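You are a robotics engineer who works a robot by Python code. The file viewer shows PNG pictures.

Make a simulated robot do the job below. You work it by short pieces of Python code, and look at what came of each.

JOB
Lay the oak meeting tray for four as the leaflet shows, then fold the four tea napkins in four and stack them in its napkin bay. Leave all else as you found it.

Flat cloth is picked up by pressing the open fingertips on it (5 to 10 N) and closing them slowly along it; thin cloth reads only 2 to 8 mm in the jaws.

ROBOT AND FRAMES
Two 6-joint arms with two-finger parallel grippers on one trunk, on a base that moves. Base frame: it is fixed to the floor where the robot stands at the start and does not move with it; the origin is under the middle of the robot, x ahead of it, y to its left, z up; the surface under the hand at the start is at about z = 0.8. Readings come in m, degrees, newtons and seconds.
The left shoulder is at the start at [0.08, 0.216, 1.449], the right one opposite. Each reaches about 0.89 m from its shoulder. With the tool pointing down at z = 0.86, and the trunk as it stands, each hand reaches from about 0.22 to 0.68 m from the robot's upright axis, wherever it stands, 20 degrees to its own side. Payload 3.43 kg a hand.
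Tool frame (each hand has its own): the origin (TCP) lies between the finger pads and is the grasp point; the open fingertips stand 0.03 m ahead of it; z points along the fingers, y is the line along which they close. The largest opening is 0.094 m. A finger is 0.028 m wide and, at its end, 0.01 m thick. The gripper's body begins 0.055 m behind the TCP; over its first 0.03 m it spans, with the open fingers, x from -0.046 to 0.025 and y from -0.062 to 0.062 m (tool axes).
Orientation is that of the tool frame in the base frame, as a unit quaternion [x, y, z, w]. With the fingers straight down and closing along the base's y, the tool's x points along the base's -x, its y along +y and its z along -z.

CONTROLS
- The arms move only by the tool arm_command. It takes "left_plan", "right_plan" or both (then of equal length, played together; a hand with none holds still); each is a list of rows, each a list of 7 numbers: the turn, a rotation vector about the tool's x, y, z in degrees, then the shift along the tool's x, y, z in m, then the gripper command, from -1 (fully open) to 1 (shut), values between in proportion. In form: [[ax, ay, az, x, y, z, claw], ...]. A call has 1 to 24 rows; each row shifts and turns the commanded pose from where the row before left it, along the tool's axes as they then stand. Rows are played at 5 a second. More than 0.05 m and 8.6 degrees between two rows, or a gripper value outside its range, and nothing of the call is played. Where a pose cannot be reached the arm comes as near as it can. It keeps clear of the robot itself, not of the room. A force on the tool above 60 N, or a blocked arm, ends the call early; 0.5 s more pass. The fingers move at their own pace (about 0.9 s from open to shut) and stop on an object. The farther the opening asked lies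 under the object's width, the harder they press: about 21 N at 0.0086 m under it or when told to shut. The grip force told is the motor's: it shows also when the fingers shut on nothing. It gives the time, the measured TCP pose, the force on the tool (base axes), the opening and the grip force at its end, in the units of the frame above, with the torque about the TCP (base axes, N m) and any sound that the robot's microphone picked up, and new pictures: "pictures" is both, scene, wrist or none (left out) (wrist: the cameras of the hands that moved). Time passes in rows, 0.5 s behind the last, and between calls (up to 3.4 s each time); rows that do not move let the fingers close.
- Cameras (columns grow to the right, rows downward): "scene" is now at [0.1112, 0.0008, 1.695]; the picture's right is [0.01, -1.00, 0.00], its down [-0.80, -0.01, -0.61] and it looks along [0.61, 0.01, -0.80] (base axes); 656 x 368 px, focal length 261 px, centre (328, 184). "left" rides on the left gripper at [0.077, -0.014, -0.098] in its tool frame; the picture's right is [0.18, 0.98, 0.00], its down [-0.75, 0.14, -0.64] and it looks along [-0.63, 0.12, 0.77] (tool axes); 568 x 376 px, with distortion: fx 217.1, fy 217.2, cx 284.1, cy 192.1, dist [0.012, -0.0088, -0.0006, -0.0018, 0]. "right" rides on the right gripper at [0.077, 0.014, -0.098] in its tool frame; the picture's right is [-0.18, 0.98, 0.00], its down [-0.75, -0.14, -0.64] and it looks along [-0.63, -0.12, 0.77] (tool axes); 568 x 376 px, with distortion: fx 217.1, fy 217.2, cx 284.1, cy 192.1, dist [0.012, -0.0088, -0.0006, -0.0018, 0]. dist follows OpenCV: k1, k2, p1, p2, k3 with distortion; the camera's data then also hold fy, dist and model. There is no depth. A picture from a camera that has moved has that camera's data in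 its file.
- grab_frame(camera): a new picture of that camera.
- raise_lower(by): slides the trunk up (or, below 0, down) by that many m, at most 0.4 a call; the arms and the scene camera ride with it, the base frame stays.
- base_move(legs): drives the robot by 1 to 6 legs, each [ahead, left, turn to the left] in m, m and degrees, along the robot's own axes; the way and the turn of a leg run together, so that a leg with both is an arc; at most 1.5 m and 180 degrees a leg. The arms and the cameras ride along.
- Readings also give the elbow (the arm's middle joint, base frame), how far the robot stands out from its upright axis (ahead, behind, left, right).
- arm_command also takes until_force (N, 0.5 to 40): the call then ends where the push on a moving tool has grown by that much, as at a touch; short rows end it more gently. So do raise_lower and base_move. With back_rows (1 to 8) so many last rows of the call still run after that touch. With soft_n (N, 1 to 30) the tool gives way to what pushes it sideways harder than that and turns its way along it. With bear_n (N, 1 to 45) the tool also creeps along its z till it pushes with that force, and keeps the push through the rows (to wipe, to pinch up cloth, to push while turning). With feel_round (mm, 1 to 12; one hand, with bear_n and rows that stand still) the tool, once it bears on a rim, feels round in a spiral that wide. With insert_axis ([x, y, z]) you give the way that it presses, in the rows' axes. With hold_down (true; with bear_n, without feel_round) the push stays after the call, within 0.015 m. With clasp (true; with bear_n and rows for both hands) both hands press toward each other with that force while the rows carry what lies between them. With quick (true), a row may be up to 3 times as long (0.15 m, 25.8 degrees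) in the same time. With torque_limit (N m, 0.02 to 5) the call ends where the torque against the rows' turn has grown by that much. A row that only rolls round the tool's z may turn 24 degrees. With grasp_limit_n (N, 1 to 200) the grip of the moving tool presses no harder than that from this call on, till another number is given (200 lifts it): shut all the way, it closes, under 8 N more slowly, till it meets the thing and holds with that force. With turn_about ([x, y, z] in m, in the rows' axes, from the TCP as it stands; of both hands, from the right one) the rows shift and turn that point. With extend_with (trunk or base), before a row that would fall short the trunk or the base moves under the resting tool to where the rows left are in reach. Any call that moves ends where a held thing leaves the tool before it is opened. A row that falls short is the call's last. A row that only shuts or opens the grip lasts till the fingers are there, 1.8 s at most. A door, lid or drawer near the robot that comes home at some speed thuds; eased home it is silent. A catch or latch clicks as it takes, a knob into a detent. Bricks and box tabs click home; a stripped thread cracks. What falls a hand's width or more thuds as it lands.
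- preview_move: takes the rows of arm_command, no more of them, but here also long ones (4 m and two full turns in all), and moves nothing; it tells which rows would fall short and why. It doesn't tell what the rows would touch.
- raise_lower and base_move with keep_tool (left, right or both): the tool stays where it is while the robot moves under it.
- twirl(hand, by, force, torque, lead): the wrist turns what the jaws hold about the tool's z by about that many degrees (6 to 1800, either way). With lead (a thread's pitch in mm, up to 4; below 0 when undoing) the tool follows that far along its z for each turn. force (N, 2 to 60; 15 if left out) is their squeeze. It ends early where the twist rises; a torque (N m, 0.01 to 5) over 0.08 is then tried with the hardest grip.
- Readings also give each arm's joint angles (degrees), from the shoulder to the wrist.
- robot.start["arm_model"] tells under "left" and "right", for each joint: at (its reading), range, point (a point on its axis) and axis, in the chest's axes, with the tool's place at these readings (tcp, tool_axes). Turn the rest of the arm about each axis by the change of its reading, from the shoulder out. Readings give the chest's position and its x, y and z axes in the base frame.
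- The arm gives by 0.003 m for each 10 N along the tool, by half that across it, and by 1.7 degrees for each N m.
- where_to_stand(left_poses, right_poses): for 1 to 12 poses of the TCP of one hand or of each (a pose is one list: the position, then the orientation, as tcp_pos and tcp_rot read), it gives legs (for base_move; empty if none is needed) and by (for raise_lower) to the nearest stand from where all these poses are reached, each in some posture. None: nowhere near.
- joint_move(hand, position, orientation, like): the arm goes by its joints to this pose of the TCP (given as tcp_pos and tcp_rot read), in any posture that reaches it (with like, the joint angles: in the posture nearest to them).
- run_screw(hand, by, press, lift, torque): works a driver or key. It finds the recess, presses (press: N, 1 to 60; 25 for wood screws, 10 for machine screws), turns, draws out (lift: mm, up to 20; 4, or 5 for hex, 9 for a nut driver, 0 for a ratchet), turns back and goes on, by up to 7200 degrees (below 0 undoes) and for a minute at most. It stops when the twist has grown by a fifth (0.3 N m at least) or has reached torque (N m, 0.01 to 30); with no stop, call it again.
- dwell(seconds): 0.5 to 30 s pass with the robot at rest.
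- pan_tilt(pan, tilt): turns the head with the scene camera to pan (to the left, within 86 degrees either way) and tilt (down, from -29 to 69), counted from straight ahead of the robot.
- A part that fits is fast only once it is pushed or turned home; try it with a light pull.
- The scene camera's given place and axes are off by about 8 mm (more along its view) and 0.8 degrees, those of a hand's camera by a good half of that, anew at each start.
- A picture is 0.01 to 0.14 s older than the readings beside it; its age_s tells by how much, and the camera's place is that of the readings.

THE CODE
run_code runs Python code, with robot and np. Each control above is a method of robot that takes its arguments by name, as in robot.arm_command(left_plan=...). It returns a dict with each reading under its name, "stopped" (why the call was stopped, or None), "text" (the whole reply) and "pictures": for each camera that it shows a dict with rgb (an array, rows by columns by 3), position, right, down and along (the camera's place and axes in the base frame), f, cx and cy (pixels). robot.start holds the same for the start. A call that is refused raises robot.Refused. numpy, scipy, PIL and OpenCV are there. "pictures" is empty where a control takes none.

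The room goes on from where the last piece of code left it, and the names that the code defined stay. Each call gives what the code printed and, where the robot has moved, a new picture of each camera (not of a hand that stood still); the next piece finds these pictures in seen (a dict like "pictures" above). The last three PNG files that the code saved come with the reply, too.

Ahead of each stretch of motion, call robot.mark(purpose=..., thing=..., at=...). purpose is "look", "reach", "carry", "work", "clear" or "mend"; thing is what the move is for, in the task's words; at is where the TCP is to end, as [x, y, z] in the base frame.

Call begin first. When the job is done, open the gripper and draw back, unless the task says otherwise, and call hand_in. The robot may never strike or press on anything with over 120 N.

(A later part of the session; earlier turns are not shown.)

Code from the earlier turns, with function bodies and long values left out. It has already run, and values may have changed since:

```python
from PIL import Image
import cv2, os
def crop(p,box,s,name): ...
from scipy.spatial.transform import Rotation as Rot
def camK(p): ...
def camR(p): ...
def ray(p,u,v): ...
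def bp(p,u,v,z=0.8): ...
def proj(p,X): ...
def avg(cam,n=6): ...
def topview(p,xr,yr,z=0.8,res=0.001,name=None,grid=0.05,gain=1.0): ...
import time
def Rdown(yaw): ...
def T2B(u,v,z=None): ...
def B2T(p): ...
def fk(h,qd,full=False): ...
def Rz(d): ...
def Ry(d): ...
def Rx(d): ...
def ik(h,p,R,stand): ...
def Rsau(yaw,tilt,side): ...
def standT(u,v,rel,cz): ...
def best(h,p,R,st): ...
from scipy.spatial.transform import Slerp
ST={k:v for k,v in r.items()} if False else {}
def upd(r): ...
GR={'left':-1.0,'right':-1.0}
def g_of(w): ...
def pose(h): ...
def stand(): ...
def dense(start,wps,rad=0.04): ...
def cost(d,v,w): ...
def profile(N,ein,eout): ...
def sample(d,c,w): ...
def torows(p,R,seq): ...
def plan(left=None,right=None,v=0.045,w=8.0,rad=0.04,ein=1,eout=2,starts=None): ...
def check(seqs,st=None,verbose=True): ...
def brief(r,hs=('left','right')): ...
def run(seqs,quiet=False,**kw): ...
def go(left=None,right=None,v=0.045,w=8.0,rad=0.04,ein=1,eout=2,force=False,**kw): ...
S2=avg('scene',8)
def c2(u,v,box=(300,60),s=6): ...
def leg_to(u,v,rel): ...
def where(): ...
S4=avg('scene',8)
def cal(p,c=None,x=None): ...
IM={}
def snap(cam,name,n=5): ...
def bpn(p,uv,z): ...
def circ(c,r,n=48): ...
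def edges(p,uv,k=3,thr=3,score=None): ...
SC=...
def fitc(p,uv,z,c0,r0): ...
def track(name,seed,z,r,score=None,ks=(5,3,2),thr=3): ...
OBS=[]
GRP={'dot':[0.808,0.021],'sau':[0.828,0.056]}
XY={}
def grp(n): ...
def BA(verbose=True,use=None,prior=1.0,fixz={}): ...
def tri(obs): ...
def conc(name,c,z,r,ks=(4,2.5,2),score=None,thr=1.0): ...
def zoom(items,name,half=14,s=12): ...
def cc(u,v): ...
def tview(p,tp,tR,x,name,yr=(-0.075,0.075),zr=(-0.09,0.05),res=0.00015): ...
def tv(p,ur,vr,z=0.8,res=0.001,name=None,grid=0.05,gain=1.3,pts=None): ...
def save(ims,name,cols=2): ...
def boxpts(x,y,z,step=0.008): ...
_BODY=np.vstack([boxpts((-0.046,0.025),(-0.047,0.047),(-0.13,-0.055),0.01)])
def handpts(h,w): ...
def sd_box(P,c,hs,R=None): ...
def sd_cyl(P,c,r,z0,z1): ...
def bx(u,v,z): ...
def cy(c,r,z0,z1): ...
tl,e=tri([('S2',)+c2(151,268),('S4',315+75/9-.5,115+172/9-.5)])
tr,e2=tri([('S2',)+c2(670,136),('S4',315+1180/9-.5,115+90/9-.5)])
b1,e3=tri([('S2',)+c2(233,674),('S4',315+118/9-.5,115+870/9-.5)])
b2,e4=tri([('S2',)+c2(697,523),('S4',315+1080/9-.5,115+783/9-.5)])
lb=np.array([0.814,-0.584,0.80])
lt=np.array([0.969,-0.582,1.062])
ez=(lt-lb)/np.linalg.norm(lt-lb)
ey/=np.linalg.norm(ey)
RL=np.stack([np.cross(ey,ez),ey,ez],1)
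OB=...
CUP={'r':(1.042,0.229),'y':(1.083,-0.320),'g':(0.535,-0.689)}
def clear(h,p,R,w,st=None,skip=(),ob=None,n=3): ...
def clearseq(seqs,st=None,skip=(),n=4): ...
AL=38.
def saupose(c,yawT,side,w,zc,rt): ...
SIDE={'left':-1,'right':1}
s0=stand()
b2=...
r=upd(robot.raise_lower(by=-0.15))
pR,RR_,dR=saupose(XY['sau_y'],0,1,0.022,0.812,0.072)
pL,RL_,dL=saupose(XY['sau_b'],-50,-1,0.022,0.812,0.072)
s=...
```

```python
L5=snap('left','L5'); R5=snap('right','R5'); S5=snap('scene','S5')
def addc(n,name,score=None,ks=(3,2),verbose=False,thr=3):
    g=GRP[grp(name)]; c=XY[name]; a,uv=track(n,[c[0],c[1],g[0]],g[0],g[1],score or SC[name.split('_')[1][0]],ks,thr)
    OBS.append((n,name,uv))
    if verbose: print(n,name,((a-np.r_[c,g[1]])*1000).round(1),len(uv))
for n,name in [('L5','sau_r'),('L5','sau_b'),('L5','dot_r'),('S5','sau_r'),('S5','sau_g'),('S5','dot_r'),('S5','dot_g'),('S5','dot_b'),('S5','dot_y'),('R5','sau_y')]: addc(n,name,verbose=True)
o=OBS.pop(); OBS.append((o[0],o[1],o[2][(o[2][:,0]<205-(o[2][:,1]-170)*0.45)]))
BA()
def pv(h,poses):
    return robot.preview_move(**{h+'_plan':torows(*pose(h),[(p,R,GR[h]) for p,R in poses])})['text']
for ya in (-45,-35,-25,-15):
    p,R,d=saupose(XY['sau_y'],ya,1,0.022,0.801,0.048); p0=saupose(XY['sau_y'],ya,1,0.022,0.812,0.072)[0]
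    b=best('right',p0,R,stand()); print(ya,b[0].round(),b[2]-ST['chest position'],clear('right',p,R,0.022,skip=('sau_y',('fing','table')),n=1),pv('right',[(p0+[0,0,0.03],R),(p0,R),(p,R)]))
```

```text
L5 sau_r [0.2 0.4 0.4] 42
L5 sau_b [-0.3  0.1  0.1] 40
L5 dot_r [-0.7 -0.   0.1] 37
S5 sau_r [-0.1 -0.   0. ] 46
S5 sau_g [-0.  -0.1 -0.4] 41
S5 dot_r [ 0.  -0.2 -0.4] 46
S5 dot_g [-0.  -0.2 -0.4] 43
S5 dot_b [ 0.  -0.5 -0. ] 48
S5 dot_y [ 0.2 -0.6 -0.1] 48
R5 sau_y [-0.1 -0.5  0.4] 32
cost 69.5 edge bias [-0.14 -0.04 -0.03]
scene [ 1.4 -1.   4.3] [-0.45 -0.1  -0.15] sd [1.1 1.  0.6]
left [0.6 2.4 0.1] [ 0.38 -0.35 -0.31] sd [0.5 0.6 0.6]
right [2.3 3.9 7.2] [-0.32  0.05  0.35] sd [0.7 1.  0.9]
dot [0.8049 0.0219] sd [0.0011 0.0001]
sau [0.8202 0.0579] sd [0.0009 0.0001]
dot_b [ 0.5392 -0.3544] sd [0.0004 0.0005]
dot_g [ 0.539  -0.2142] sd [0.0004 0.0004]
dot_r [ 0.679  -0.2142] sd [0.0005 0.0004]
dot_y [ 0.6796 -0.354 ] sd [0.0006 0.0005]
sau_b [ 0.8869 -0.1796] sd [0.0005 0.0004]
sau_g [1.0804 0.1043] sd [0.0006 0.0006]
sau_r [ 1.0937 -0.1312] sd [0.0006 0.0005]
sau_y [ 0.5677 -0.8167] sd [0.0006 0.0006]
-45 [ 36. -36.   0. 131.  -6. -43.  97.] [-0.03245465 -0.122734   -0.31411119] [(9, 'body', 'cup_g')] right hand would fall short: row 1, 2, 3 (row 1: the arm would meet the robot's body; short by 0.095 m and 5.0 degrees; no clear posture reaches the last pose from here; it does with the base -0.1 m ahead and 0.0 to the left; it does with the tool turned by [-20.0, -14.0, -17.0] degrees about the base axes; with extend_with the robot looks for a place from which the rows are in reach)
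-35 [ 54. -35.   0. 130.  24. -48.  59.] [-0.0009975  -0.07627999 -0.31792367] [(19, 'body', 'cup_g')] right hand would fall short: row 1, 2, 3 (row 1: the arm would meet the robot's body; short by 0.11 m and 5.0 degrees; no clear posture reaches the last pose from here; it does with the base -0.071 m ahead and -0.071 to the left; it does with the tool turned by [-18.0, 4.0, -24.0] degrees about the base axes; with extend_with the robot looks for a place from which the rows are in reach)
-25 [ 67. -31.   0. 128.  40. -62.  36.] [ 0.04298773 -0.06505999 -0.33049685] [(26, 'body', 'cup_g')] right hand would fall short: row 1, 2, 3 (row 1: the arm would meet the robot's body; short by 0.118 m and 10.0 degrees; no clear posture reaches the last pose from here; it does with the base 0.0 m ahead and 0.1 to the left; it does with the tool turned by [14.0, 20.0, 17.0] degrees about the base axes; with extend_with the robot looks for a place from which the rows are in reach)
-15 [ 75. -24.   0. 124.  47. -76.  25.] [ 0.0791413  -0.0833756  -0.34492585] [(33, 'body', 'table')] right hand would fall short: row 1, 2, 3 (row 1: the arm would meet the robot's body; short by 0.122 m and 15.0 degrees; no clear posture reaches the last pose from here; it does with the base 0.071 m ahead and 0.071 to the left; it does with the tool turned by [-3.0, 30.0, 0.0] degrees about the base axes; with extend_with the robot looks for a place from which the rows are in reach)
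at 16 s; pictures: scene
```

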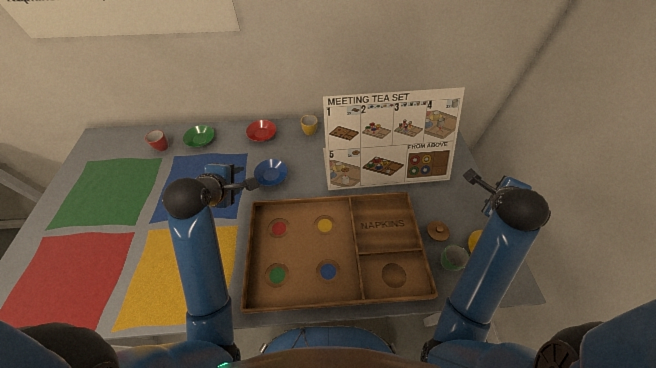

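```python
def fkw(h,qq,st=None):
    st=st or stand(); P_,A_=fk(h,qq); u,s_,vt=np.linalg.svd(A_); A_=u@vt
    return Rz(st[2])@P_+np.array([st[0],st[1],st[3]]),Rz(st[2])@A_
t0=time.time()
for j1 in (-90,-70,-50,-30,-10,10,20,30,45,60,80,100):
    line=''
    for j2 in (-60,-50,-40,-30,-20,-10,0,10):
        p,R=fkw('right',[j1,j2,0,120,0,-60,90]); t=pv('right',[(p,R)])
        line+= ' ok ' if 'every row' in t else (' NO ' if 'no clear posture' in t else ' ~  ')
    print(j1,line)
print(time.time()-t0)
```

```text
-90  ~   NO  NO  NO  NO  NO  NO  NO 
-70  ~   NO  NO  NO  NO  NO  NO  NO 
-50  ~   NO  NO  ok  ok  ok  ok  ~  
-30  ~   NO  ~   ok  ok  ok  ok  ok 
-10  ~   ~   ~   ok  ok  ok  ok  ok 
10  NO  ~   ~   ok  ok  ok  ok  ok 
20  NO  NO  ~   ~   ok  ok  ok  ok 
30  NO  NO  NO  ~   ~   ok  ok  ok 
45  NO  NO  NO  NO  ~   ok  ok  ok 
60  NO  NO  NO  NO  ~   ok  ok  ok 
80  ~   ~   ~   ~   ~   ~   ok  ok 
100  ~   ~   ~   ~   ~   ~   ~   ok 
11.640613079071045
at 16 s; pictures: scene
```

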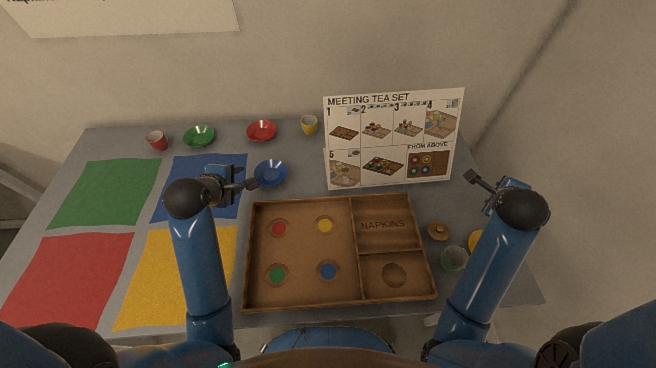

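```python
def best(h,p,R,st):
    s=[a for a in ik(h,p,R,st) if a[0][5]<0]
    out=[]
    for q_,m,e in s:
        j2=np.interp(q_[0],[-62,-50,10,20,30,60,80,100],[10,-33,-33,-23,-14,-11,-1,9])
        out.append((q_,min(m,q_[1]-j2,q_[0]+58),e))
    return max(out,key=lambda t:t[1]) if out else (None,-99,None)
tasks={'ypick':('right','sau_y',range(-35,46,10)),'yput':('right','dot_y',range(-40,41,10)),'bpick':('left','sau_b',range(-80,-39,10)),'bput':('left','dot_b',range(-90,-44,9)),
 'rput':('left','dot_r',range(-30,61,10)),'gput':('left','dot_g',[-40,45,60]),'rpick':('left','sau_r',range(-30,31,10)),'gpick':('left','sau_g',range(-20,51,10))}
TP={k:[(ya,)+saupose(XY[n],ya,SIDE[h],0.02,0.805,0.05)[:2] for ya in yaws] for k,(h,n,yaws) in tasks.items()}
def evalst(st,keys):
    o={}
    for k in keys:
        h=tasks[k][0]; o[k]=max((round(min(best(h,p,R,st)[1],best(h,p+[0,0,0.05],R,st)[1])),ya) for ya,p,R in TP[k])
    return o
res=[]; t0=time.time()
for u in (0.0,0.06,0.12,0.18,0.24):
  for v in (-0.5,-0.4,-0.3,-0.2,-0.1):
    for rel in (-45,-30,-15,0):
      for cz in (1.25,1.30,1.36):
        o=evalst(standT(u,v,rel,cz),tasks); res.append((sum(m>=2 for m,y in o.values()),min(m for m,y in o.values() if m>=2) if any(m>=2 for m,y in o.values()) else 0,(u,v,rel,cz),o))
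res.sort(key=lambda t:(-t[0],-t[1]))
for a in res[:14]: print(a)
print(time.time()-t0); print(evalst(stand(),tasks))
```

```text
(7, 21, (0.12, -0.1, -30, 1.25), {'ypick': (41, -15), 'yput': (39, 20), 'bpick': (35, -40), 'bput': (21, -90), 'rput': (22, 0), 'gput': (-4, -40), 'rpick': (27, -10), 'gpick': (40, 0)})
(7, 17, (0.18, -0.1, -15, 1.25), {'ypick': (28, -15), 'yput': (24, 30), 'bpick': (43, -40), 'bput': (24, -90), 'rput': (17, -20), 'gput': (-18, 45), 'rpick': (29, -10), 'gpick': (46, 0)})
(7, 15, (0.12, -0.2, -30, 1.25), {'ypick': (39, -35), 'yput': (36, 40), 'bpick': (29, -50), 'bput': (15, -90), 'rput': (17, 20), 'gput': (-16, 45), 'rpick': (34, -10), 'gpick': (35, 10)})
(7, 15, (0.18, -0.2, -15, 1.3), {'ypick': (23, 5), 'yput': (26, 40), 'bpick': (38, -40), 'bput': (17, -90), 'rput': (15, 0), 'gput': (-14, 45), 'rpick': (27, -10), 'gpick': (33, 10)})
(7, 15, (0.18, -0.1, -30, 1.3), {'ypick': (39, -5), 'yput': (35, 30), 'bpick': (31, -70), 'bput': (16, -90), 'rput': (15, -10), 'gput': (-19, 45), 'rpick': (39, -10), 'gpick': (42, 20)})
(7, 14, (0.06, -0.1, -45, 1.25), {'ypick': (38, -35), 'yput': (33, 40), 'bpick': (32, -50), 'bput': (14, -90), 'rput': (24, 10), 'gput': (-9, -40), 'rpick': (16, -10), 'gpick': (26, 10)})
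(7, 14, (0.18, -0.1, -30, 1.25), {'ypick': (34, -15), 'yput': (32, 30), 'bpick': (28, -40), 'bput': (14, -90), 'rput': (18, 0), 'gput': (-23, 45), 'rpick': (49, -10), 'gpick': (42, 20)})
(7, 14, (0.18, -0.1, -30, 1.36), {'ypick': (33, -15), 'yput': (38, 40), 'bpick': (31, -70), 'bput': (16, -90), 'rput': (14, -10), 'gput': (-12, 45), 'rpick': (22, -10), 'gpick': (36, 0)})
(7, 13, (0.12, -0.2, -30, 1.3), {'ypick': (38, -35), 'yput': (38, 40), 'bpick': (33, -60), 'bput': (13, -90), 'rput': (17, 10), 'gput': (-12, 45), 'rpick': (20, 0), 'gpick': (22, 10)})
(7, 13, (0.18, -0.2, -15, 1.25), {'ypick': (19, 5), 'yput': (24, 40), 'bpick': (39, -40), 'bput': (15, -90), 'rput': (13, 10), 'gput': (-15, -40), 'rpick': (38, -10), 'gpick': (43, 10)})
(7, 13, (0.18, -0.1, -15, 1.3), {'ypick': (33, -5), 'yput': (27, 40), 'bpick': (46, -50), 'bput': (26, -90), 'rput': (17, -20), 'gput': (-13, 45), 'rpick': (13, -10), 'gpick': (36, 0)})
(7, 11, (0.12, -0.1, -45, 1.25), {'ypick': (52, -35), 'yput': (34, 40), 'bpick': (27, -60), 'bput': (11, -90), 'rput': (18, 10), 'gput': (-16, -40), 'rpick': (44, -10), 'gpick': (43, 20)})
(7, 11, (0.18, -0.3, -15, 1.3), {'ypick': (15, 15), 'yput': (25, 40), 'bpick': (28, -50), 'bput': (11, -90), 'rput': (12, 20), 'gput': (-19, 60), 'rpick': (31, 0), 'gpick': (22, 20)})
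(7, 11, (0.24, -0.1, -15, 1.3), {'ypick': (27, -5), 'yput': (16, -40), 'bpick': (41, -60), 'bput': (19, -90), 'rput': (11, -30), 'gput': (-19, 45), 'rpick': (41, -20), 'gpick': (51, 10)})
4.468417406082153
{'ypick': (2, 25), 'yput': (12, 40), 'bpick': (35, -40), 'bput': (12, -90), 'rput': (12, 20), 'gput': (-18, 60), 'rpick': (32, 0), 'gpick': (22, 20)}
at 16 s; pictures: none, as the robot has not moved
```

```python
res=[]
for u in (0.04,0.08,0.12,0.16,0.2):
  for v in (-0.12,-0.06,0.0,0.06,0.12,0.18):
    for rel in (-50,-40,-30,-20,-10):
      for cz in (1.20,1.25,1.30):
        o=evalst(standT(u,v,rel,cz),tasks); res.append((min(m for m,y in o.values()),(u,v,rel,cz),o))
res.sort(key=lambda t:(-t[0]))
for a in res[:14]: print(a)
print([a for a in res if a[1][3]==1.3][:3])
```

```text
(9, (0.16, 0.06, -40, 1.25), {'ypick': (15, -35), 'yput': (43, 0), 'bpick': (41, -40), 'bput': (30, -90), 'rput': (26, -20), 'gput': (9, -40), 'rpick': (36, -20), 'gpick': (42, 10)})
(8, (0.12, 0.0, -30, 1.25), {'ypick': (43, -35), 'yput': (41, 10), 'bpick': (49, -40), 'bput': (33, -90), 'rput': (27, -20), 'gput': (11, -40), 'rpick': (8, -20), 'gpick': (40, 0)})
(7, (0.12, 0.06, -40, 1.2), {'ypick': (15, -35), 'yput': (41, 0), 'bpick': (43, -40), 'bput': (29, -90), 'rput': (23, -20), 'gput': (7, -40), 'rpick': (30, -20), 'gpick': (49, 10)})
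(7, (0.16, 0.06, -40, 1.2), {'ypick': (28, -35), 'yput': (37, 0), 'bpick': (38, -50), 'bput': (25, -90), 'rput': (21, -20), 'gput': (7, -40), 'rpick': (45, -20), 'gpick': (43, 20)})
(6, (0.12, 0.0, -40, 1.25), {'ypick': (31, -35), 'yput': (41, 10), 'bpick': (34, -40), 'bput': (26, -90), 'rput': (25, -10), 'gput': (6, -40), 'rpick': (29, -20), 'gpick': (44, 10)})
(6, (0.12, 0.0, -40, 1.3), {'ypick': (17, -35), 'yput': (45, 20), 'bpick': (37, -70), 'bput': (28, -90), 'rput': (24, -10), 'gput': (6, -40), 'rpick': (13, -20), 'gpick': (39, 0)})
(6, (0.12, 0.06, -30, 1.2), {'ypick': (32, -35), 'yput': (37, 0), 'bpick': (46, -40), 'bput': (34, -90), 'rput': (26, -30), 'gput': (12, -40), 'rpick': (6, -20), 'gpick': (46, 0)})
(5, (0.16, 0.0, -40, 1.25), {'ypick': (40, -35), 'yput': (42, 10), 'bpick': (31, -40), 'bput': (22, -90), 'rput': (22, -10), 'gput': (5, -40), 'rpick': (44, -20), 'gpick': (40, 20)})
(5, (0.16, 0.0, -40, 1.3), {'ypick': (29, -35), 'yput': (43, 20), 'bpick': (31, -80), 'bput': (24, -90), 'rput': (20, -20), 'gput': (5, -40), 'rpick': (34, -20), 'gpick': (40, 20)})
(4, (0.12, 0.0, -30, 1.2), {'ypick': (50, -35), 'yput': (35, 10), 'bpick': (43, -40), 'bput': (28, -90), 'rput': (24, -10), 'gput': (4, -40), 'rpick': (24, -20), 'gpick': (48, 0)})
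(4, (0.16, 0.06, -30, 1.2), {'ypick': (40, -35), 'yput': (31, -40), 'bpick': (43, -40), 'bput': (29, -90), 'rput': (23, -30), 'gput': (4, -40), 'rpick': (31, -20), 'gpick': (51, 0)})
(4, (0.16, 0.06, -30, 1.25), {'ypick': (31, -35), 'yput': (37, 10), 'bpick': (49, -50), 'bput': (29, -90), 'rput': (23, -30), 'gput': (4, -40), 'rpick': (19, -20), 'gpick': (51, 0)})
(3, (0.12, -0.06, -30, 1.25), {'ypick': (45, -15), 'yput': (39, 20), 'bpick': (42, -40), 'bput': (25, -90), 'rput': (25, 0), 'gput': (3, -40), 'rpick': (21, -10), 'gpick': (41, 0)})
(3, (0.16, -0.12, -10, 1.25), {'ypick': (27, -5), 'yput': (23, 40), 'bpick': (48, -40), 'bput': (27, -90), 'rput': (19, -20), 'gput': (3, -40), 'rpick': (6, -10), 'gpick': (32, 0)})
[(6, (0.12, 0.0, -40, 1.3), {'ypick': (17, -35), 'yput': (45, 20), 'bpick': (37, -70), 'bput': (28, -90), 'rput': (24, -10), 'gput': (6, -40), 'rpick': (13, -20), 'gpick': (39, 0)}), (5, (0.16, 0.0, -40, 1.3), {'ypick': (29, -35), 'yput': (43, 20), 'bpick': (31, -80), 'bput': (24, -90), 'rput': (20, -20), 'gput': (5, -40), 'rpick': (34, -20), 'gpick': (40, 20)}), (0, (0.16, -0.06, -30, 1.3), {'ypick': (42, -15), 'yput': (37, 30), 'bpick': (37, -40), 'bput': (23, -90), 'rput': (22, -10), 'gput': (0, -40), 'rpick': (27, -10), 'gpick': (43, 10)})]
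at 16 s; pictures: none, as the robot has not moved
```

```python
for stt in [(0.15,0,-35,1.299),(0.15,0,-38,1.299),(0.15,0.02,-38,1.299),(0.15,0,-35,1.27)]: print(stt,evalst(standT(*stt),tasks))
robot.mark(purpose="reach",thing="saucers",at=list(T2B(0.70,-0.09,0.99)))
lg=leg_to(0.15,0.01,-37); print(lg)
r=upd(robot.base_move(legs=[lg])); brief(r); where()
S6=snap('scene','S6',8)
crop(S6,(150,40,420,220),6,'a.png')
```

```text
(0.15, 0, -35, 1.299) {'ypick': (34, -35), 'yput': (42, 20), 'bpick': (40, -40), 'bput': (28, -90), 'rput': (23, -20), 'gput': (8, -40), 'rpick': (22, -20), 'gpick': (43, 10)}
(0.15, 0, -38, 1.299) {'ypick': (30, -35), 'yput': (43, 20), 'bpick': (35, -70), 'bput': (26, -90), 'rput': (21, -10), 'gput': (6, -40), 'rpick': (27, -20), 'gpick': (41, -20)}
(0.15, 0.02, -38, 1.299) {'ypick': (21, -35), 'yput': (43, 10), 'bpick': (38, -40), 'bput': (29, -90), 'rput': (24, -20), 'gput': (9, -40), 'rpick': (24, -20), 'gpick': (41, 10)}
(0.15, 0, -35, 1.27) {'ypick': (40, -35), 'yput': (41, 10), 'bpick': (40, -40), 'bput': (28, -90), 'rput': (24, -10), 'gput': (8, -40), 'rpick': (30, -20), 'gpick': (44, 10)}
[-0.18602139405942564, 0.29941630378117895, -33.3]
left T [ 0.6953 -0.1053  0.9907] F [-0.2, -1.4, 1.1] w 0.0401 gf 0.0 q [7.8, -1.4, 0.0, 136.7, 9.2, -91.0, 80.9]
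right T [ 0.2536 -0.5988  0.9909] F [0.9, 0.5, 0.1] w 0.0401 gf 0.1 q [26.0, -1.2, 0.0, 136.6, -6.2, -90.8, 96.0]
t 18.9 stopped: None chest z 1.2989 []
robot T [0.155 0.002] rel -37.5 chest [0.1389, 0.0638, 1.2989] out [0.54, 0.39, 0.38, 0.45]
at 19 s; pictures: scene, right, left, a.png
```

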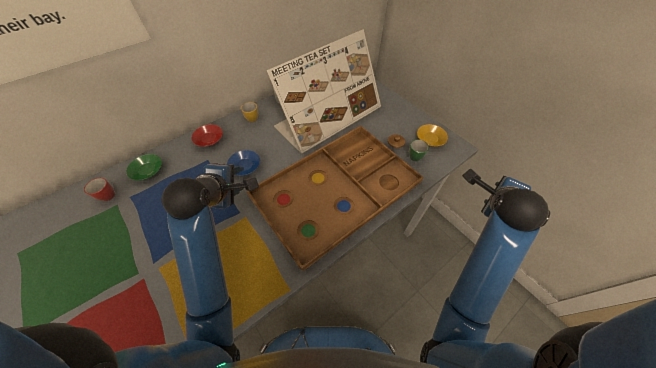

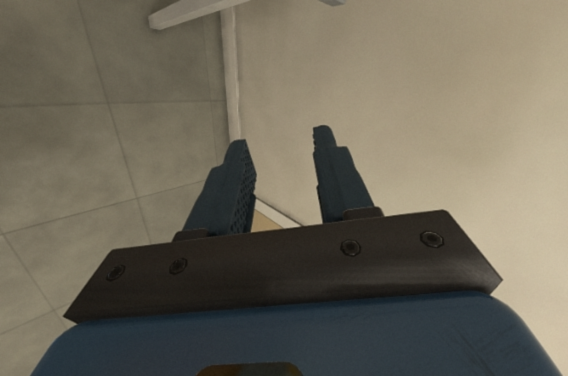

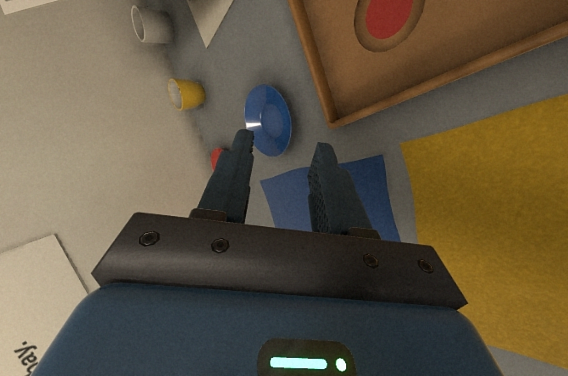

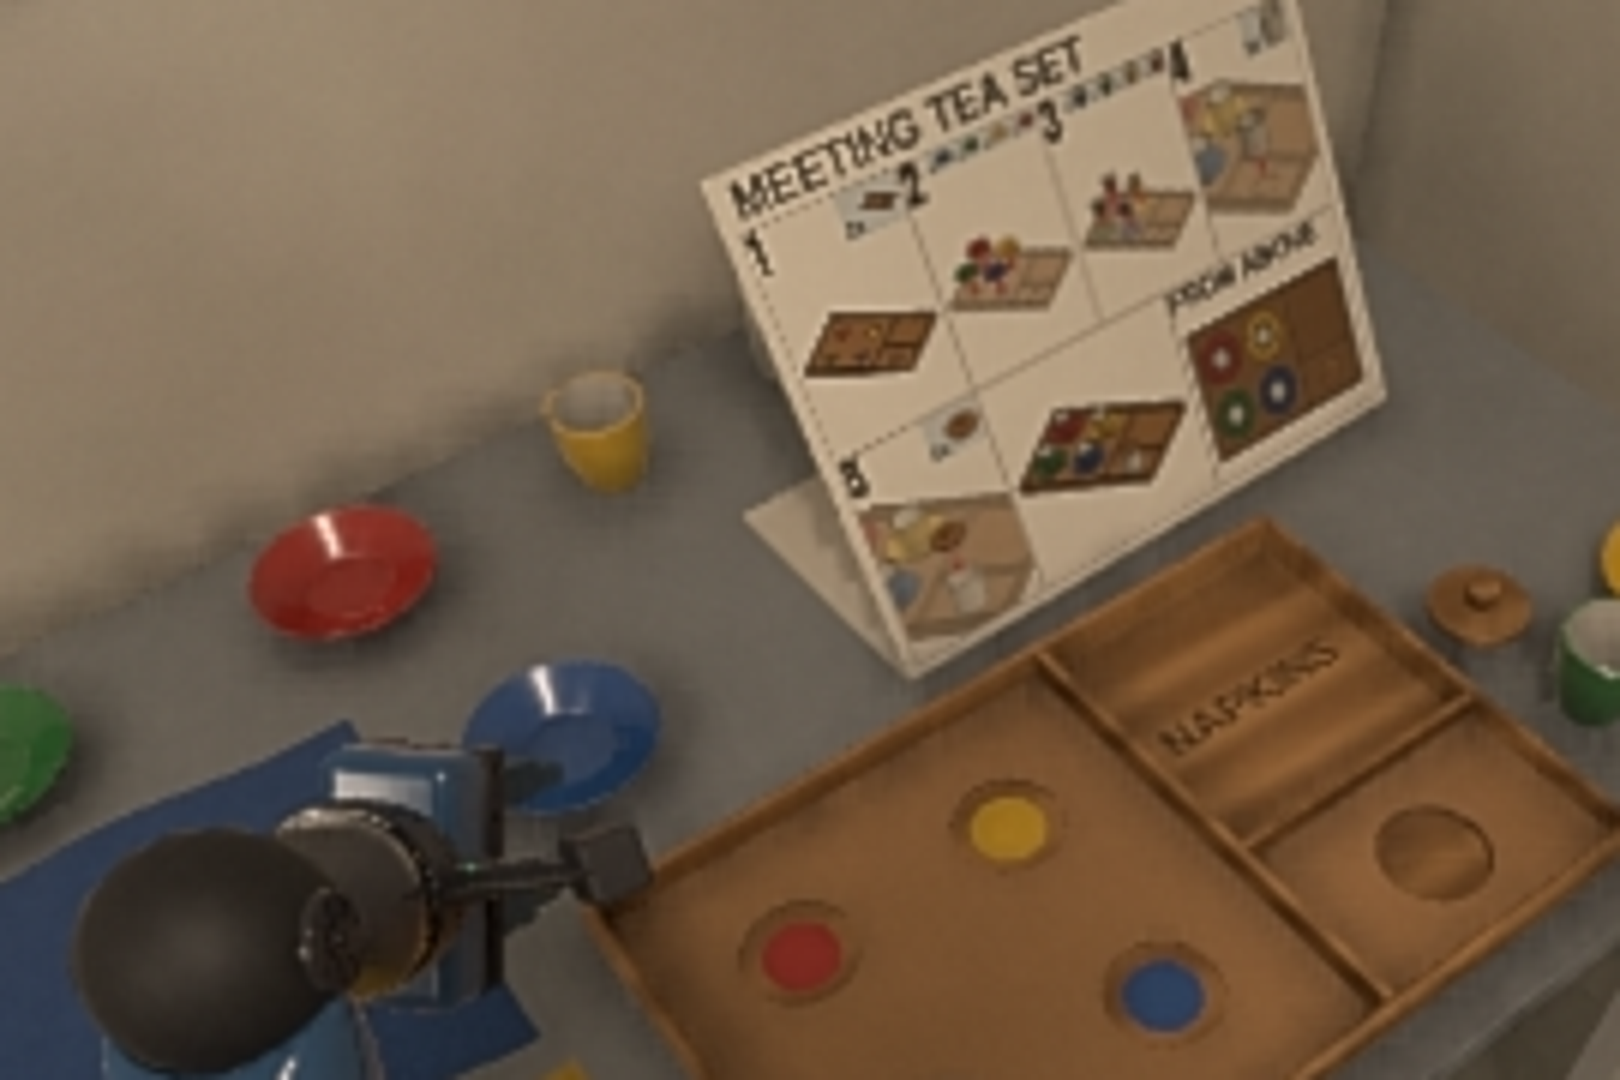

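```python
L6=snap('left','L6',8)
crop(L6,(100,0,300,170),7,'a.png')
for n,name in [('S6','sau_r'),('S6','sau_g'),('S6','sau_y'),('S6','dot_r'),('S6','dot_g'),('S6','dot_b'),('S6','dot_y')]: addc(n,name,verbose=True)
print(B2T(bp(cal(L6),137,24,0.87)),B2T(bp(cal(L6),174,94,0.868)))
BA()
```

```text
S6 sau_r [-0.   0.  -0.2] 44
S6 sau_g [-0.1  0.5 -0.5] 44
S6 sau_y [ 0.1  0.1 -0.5] 44
S6 dot_r [ 0.1  0.7 -0.7] 48
S6 dot_g [ 0.4  0.4 -0.5] 47
S6 dot_b [ 0.4  0.5 -0.3] 43
S6 dot_y [ 0.3  0.3 -0.3] 47
[ 1.10465235 -0.4730902   0.87      ] [ 1.07450187 -0.31432827  0.868     ]
cost 79.5 edge bias [-0.14 -0.03 -0.04]
scene [ 2.4 -1.   4.5] [-0.45 -0.06 -0.15] sd [0.9 0.8 0.6]
left [0.7 2.  0.4] [ 0.39 -0.35 -0.29] sd [0.5 0.5 0.5]
right [2.1 3.6 7.7] [-0.29  0.06  0.34] sd [0.7 0.9 0.8]
dot [0.8043 0.0219] sd [0.001  0.0001]
sau [0.8198 0.0579] sd [0.0009 0.0001]
dot_b [ 0.5395 -0.3548] sd [0.0003 0.0004]
dot_g [ 0.5392 -0.2145] sd [0.0003 0.0003]
dot_r [ 0.6793 -0.2144] sd [0.0004 0.0003]
dot_y [ 0.6799 -0.3544] sd [0.0005 0.0004]
sau_b [ 0.8872 -0.1798] sd [0.0004 0.0003]
sau_g [1.0808 0.1044] sd [0.0006 0.0005]
sau_r [ 1.094  -0.1313] sd [0.0006 0.0004]
sau_y [ 0.5678 -0.8169] sd [0.0005 0.0005]
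at 19 s; pictures: a.png
```

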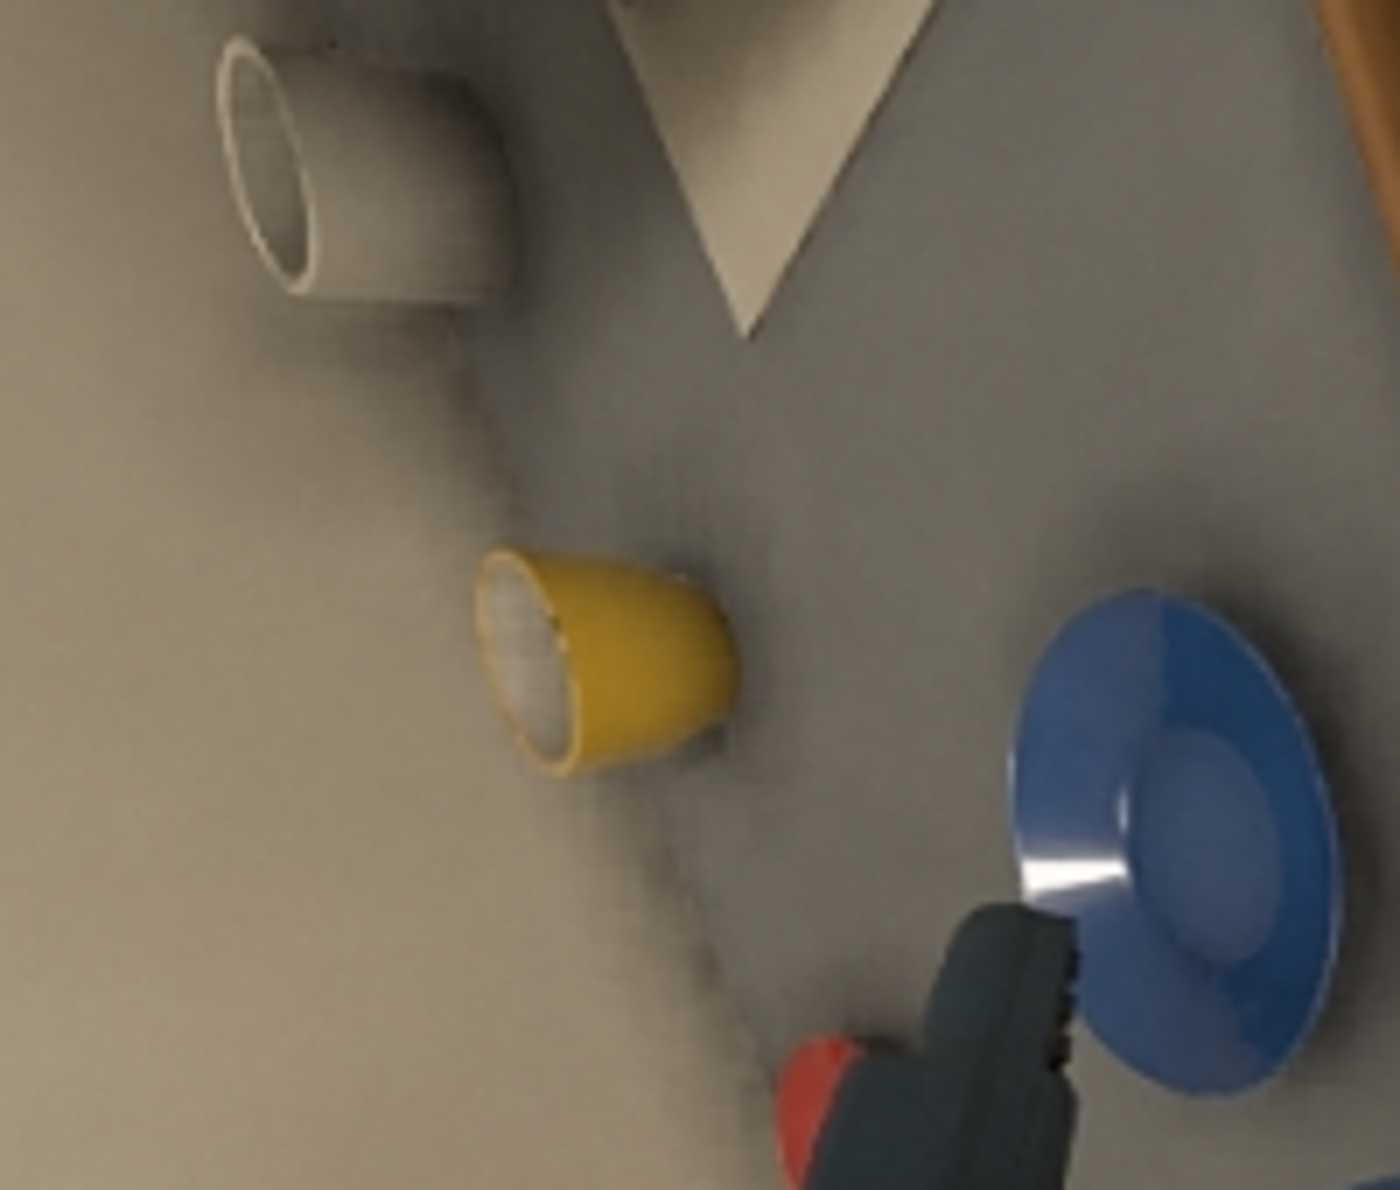

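```python
OB['caddy']=cy((1.11,-0.48),0.036,0.8,0.875)
def pvs(s):
    for h in s:
        n=len(s[h]); idx=np.unique(np.linspace(0,n-1,min(n,24)).round().astype(int))
        print(' preview',h,robot.preview_move(**{h+'_plan':torows(*pose(h),[s[h][i] for i in idx])})['text'])
def vet(s,skip=(),mind=3):
    ok=check(s); clearseq(s,skip=skip); pvs(s); return ok
YAW={'y':-30,'b':-55}
pR,RR_,dR=saupose(XY['sau_y'],YAW['y'],1,0.022,0.810,0.068)
pL,RL_,dL=saupose(XY['sau_b'],YAW['b'],-1,0.022,0.810,0.068)
s=plan(left=[(pL-0.04*RL_[:,2]+[0,0,0.02],RL_,g_of(0.022)),(pL,RL_)],right=[(pR-0.05*RR_[:,2]+[0,0,0.03],RR_,g_of(0.022)),(pR,RR_)],v=0.04)
vet(s)
p,R,d=saupose(XY['sau_y'],YAW['y'],1,0.022,0.801,0.046); print(best('right',p,R,stand())[:2],clear('right',p,R,0.022,skip=('sau_y',)))
```

```text
left rows 11 min margin 12.2 at 0 end q [ 22.   9.   0.  92.  35. -61.  44.] max dq 6.0 elbow z min 0.936
right rows 11 min margin 13.4 at 0 end q [ 23.  35.   0.  53.  35. -45.  44.] max dq 12.0 elbow z min 0.937
 clear left [(10, 'fing', 'sau_b', 10), (10, 'fing', 'table', 10), (42, 'body', 'table', 10), (54, 'fing', 'tfar', 6)]
 clear right [(10, 'fing', 'sau_y', 10), (10, 'fing', 'table', 10), (41, 'body', 'cup_g', 10), (42, 'body', 'table', 10)]
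 preview left every row is in reach
 preview right every row is in reach
(array([ 22.16398554,  40.53425004,   0.        ,  40.59566776,
        37.80355681, -39.51313316,  39.77616466]), np.float64(20.123086601211604)) [(1, 'fing', 'table'), (20, 'body', 'cup_g'), (33, 'body', 'table')]
at 19 s; pictures: scene
```

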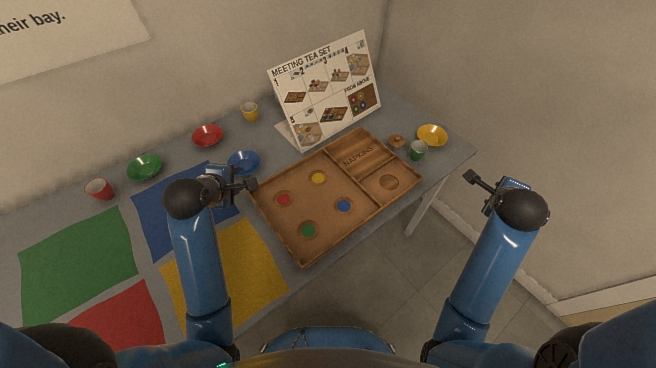

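```python
items=[]
for k in 'gyr':
    X=T2B(*CUP[k],0.84)
    for n in ('S2','S4','S5','S6'): items.append((n,)+tuple(proj(cal(IM[n]),X)[0]))
zoom(items,'a.png',half=20,s=9)
```

```text
at 19 s; pictures: a.png
```

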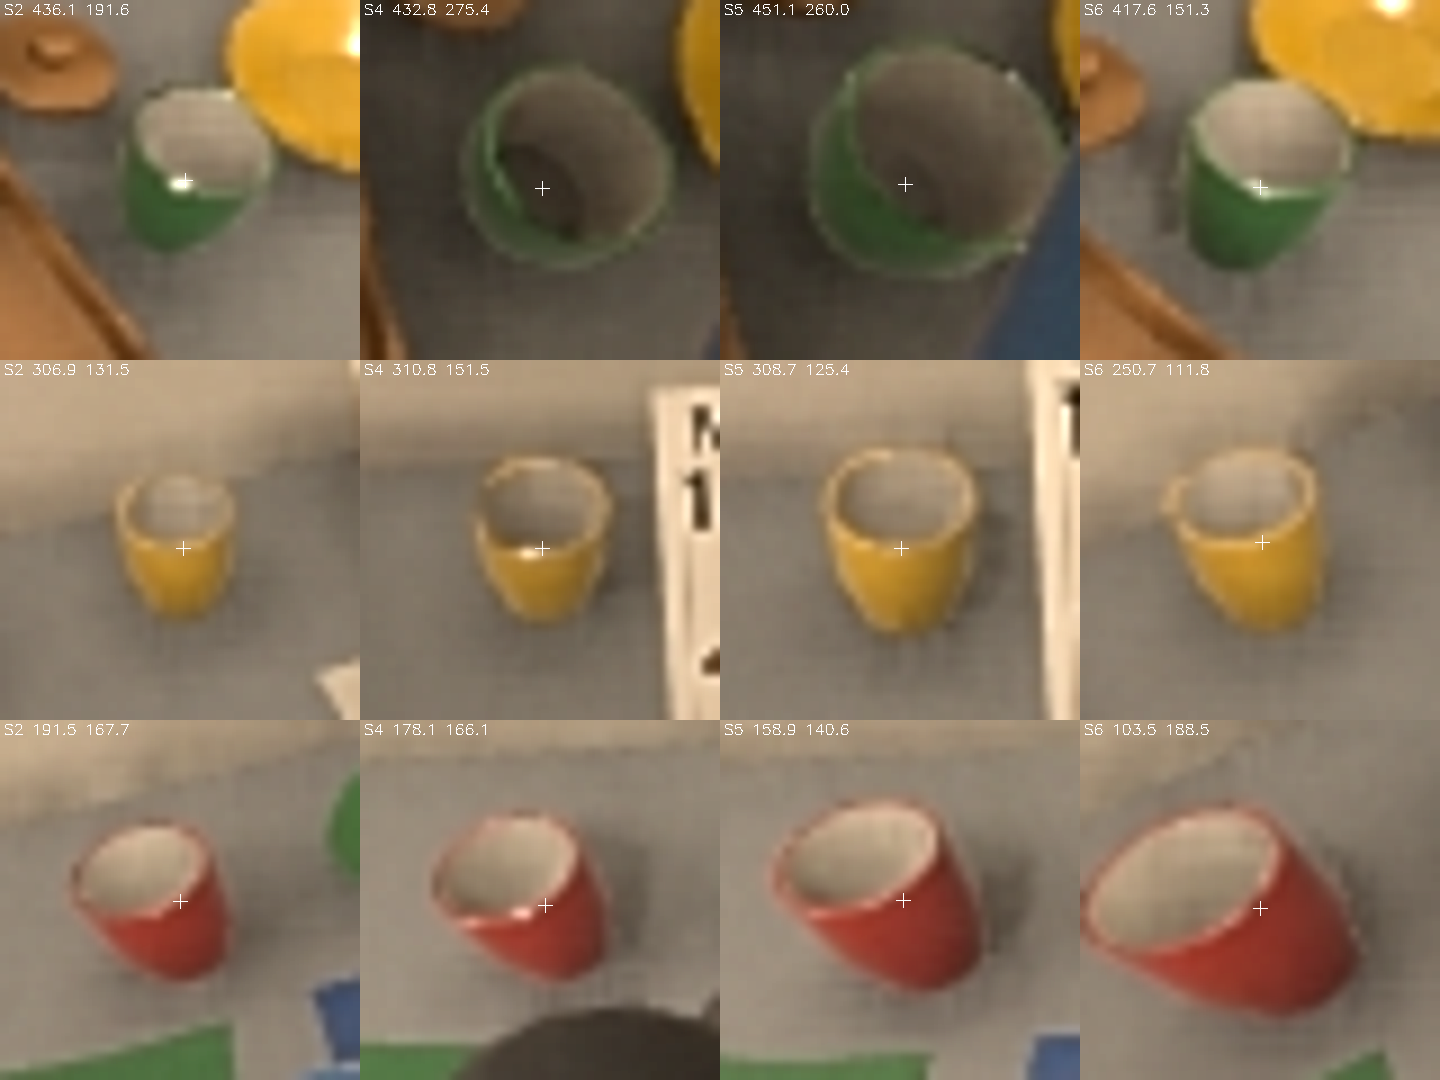

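```python
robot.mark(purpose="reach",thing="yellow saucer and blue saucer",at=list(pR))
r=run(s)
print(B2T(pR).round(4),B2T(pL).round(4))
L7=snap('left','L7'); R7=snap('right','R7')
def overlay(n,circs,name,box=(0,0,568,376),s=2.5,extra=None):
    p=cal(IM[n]); im=np.array(Image.fromarray(p['rgb']).crop(box).resize((int((box[2]-box[0])*s),int((box[3]-box[1])*s)),Image.BICUBIC))
    im=(255*(im/255.)**0.75).astype(np.uint8)
    for X in circs:
        for u,v in proj(p,X):
            if abs(u)<3000 and abs(v)<3000: cv2.circle(im,(int(round((u-box[0]+.5)*s)),int(round((v-box[1]+.5)*s))),1,(255,255,255),-1)
    if name: Image.fromarray(im).save(name)
    return im
def saucirc(c,dz=0): return [circ([c[0],c[1],GRP['sau'][0]+dz],GRP['sau'][1],72),circ([c[0],c[1],0.805+dz],0.0279,36)]
overlay('L7',saucirc(XY['sau_b']),'a.png',(100,0,468,260),3.5); overlay('R7',saucirc(XY['sau_y']),'b.png',(100,0,468,260),3.5);
```

```text
left T [ 0.8384 -0.1111  0.8448] F [-0.6, -0.4, 0.7] w 0.0233 gf 0.1 q [22.2, 9.2, 0.0, 91.8, 34.8, -61.6, 44.6]
right T [ 0.4946 -0.7752  0.8445] F [-2.3, -0.2, 2.0] w 0.021 gf 0.0 q [23.3, 34.7, 0.0, 52.6, 34.8, -45.1, 44.0]
t 21.7 stopped: None chest z 1.2989 ["left joints allow a turn about the tool's z of: [210.0, -120.0]", "right joints allow a turn about the tool's z of: [120.0, -210.0]"]
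[ 0.4943 -0.7745  0.845 ] [ 0.8385 -0.1103  0.845 ]
at 22 s; pictures: scene, right, left, a.png, b.png
```

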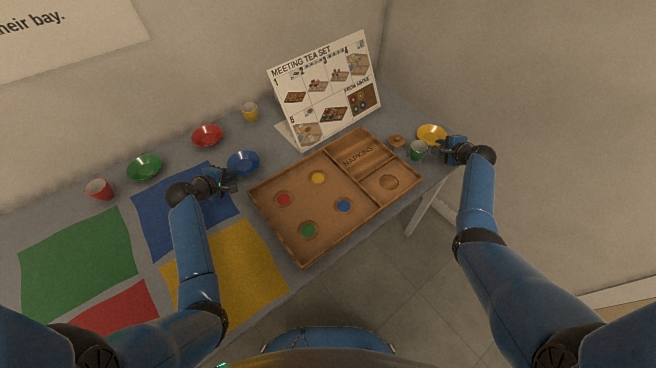

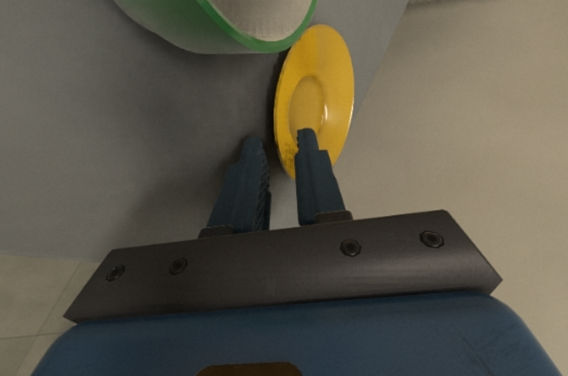

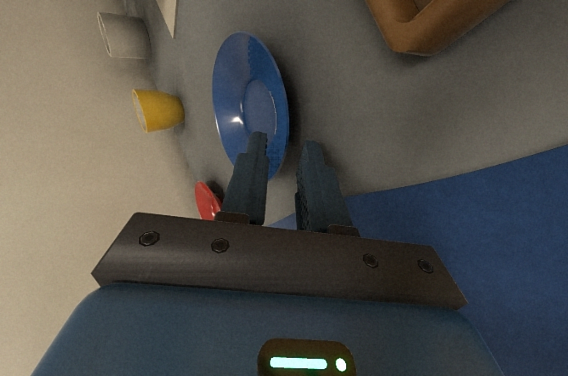

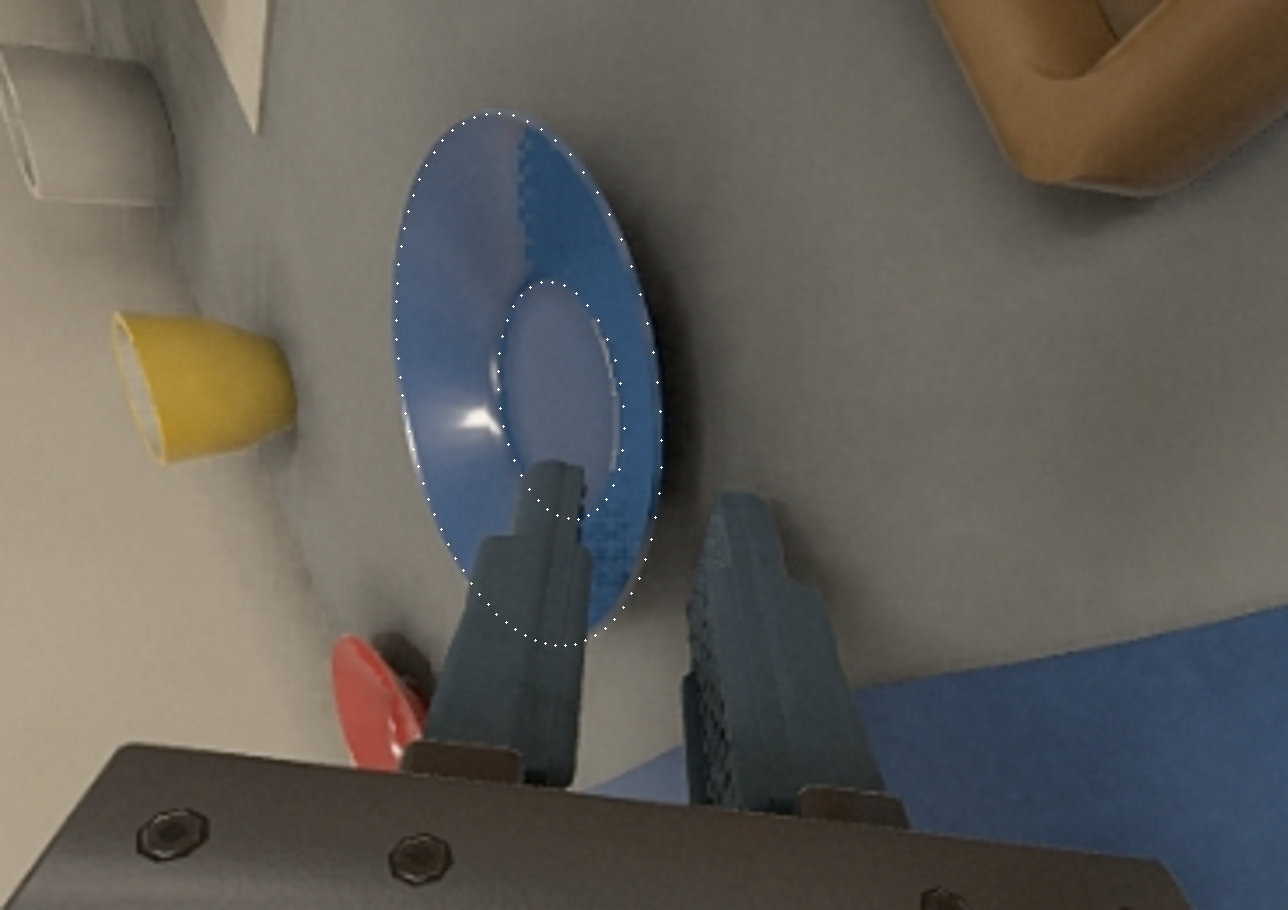

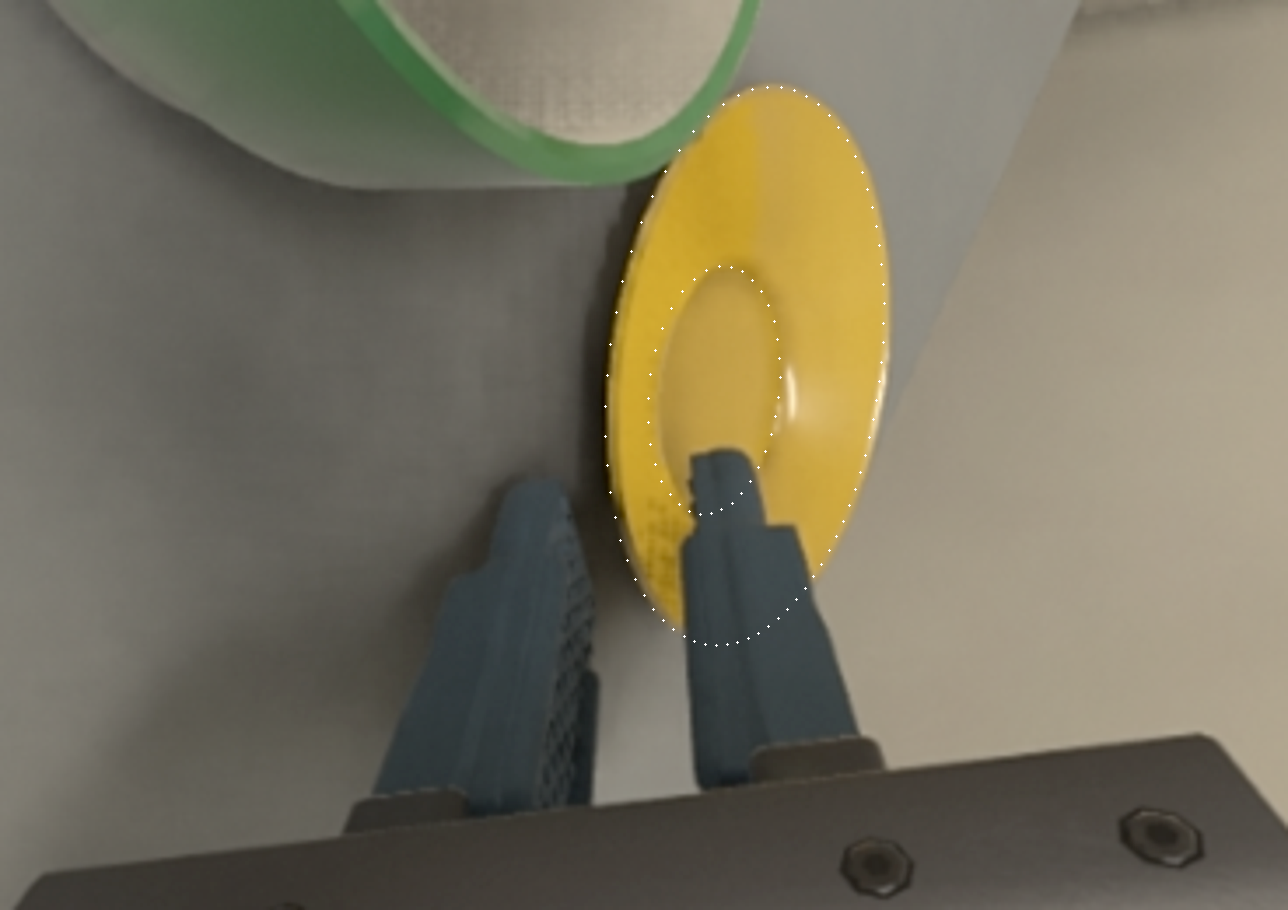

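```python
def lin(h,p1,R1=None,g=None,n=3):
    p,R=pose(h); R1=R if R1 is None else R1; g=GR[h] if g is None else g
    sl=Slerp([0,1],Rot.from_matrix([R,R1]))
    return [(p+(np.array(p1)-p)*t,sl(t).as_matrix(),GR[h]+(g-GR[h])*t) for t in np.arange(1,n+1)/n]
def lowcorner(h):
    p,R=pose(h); F,_=handpts(h,ST[h+'_gripper_width']); return (F@R.T+p)[:,2].min()
p1,R1,d=saupose(XY['sau_y'],YAW['y'],1,0.021,0.795,0.063)
robot.mark(purpose="reach",thing="yellow saucer",at=list(p1))
r=run({'right':lin('right',p1,R1,n=6)},until_force=5)
print(lowcorner('right'),ST['right_moment'])
R8=snap('right','R8',3); overlay('R8',saucirc(XY['sau_y']),'b.png',(100,0,468,260),3.5);
```

```text
right T [ 0.4974 -0.7768  0.8345] F [-2.2, 0.5, 2.8] w 0.021 gf 0.0 q [23.1, 36.0, 0.0, 48.4, 36.3, -42.6, 41.6]
t 23.7 stopped: stopped in row 6 (right hand): the force on the tool changed by as much as was asked; the commanded pose now lies on the row's line, as far along as the tool got chest z 1.2989 ["right joints allow a turn about the tool's z of: [130.0, -210.0]", "stopped in row 6 (right hand): the force on the tool changed by as much as was asked; the commanded pose now lies on the row's line, as far along as the tool got"]
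0.7998955838327094 [-0.05, -0.02, 0.07]
at 24 s; pictures: scene, right, b.png
```

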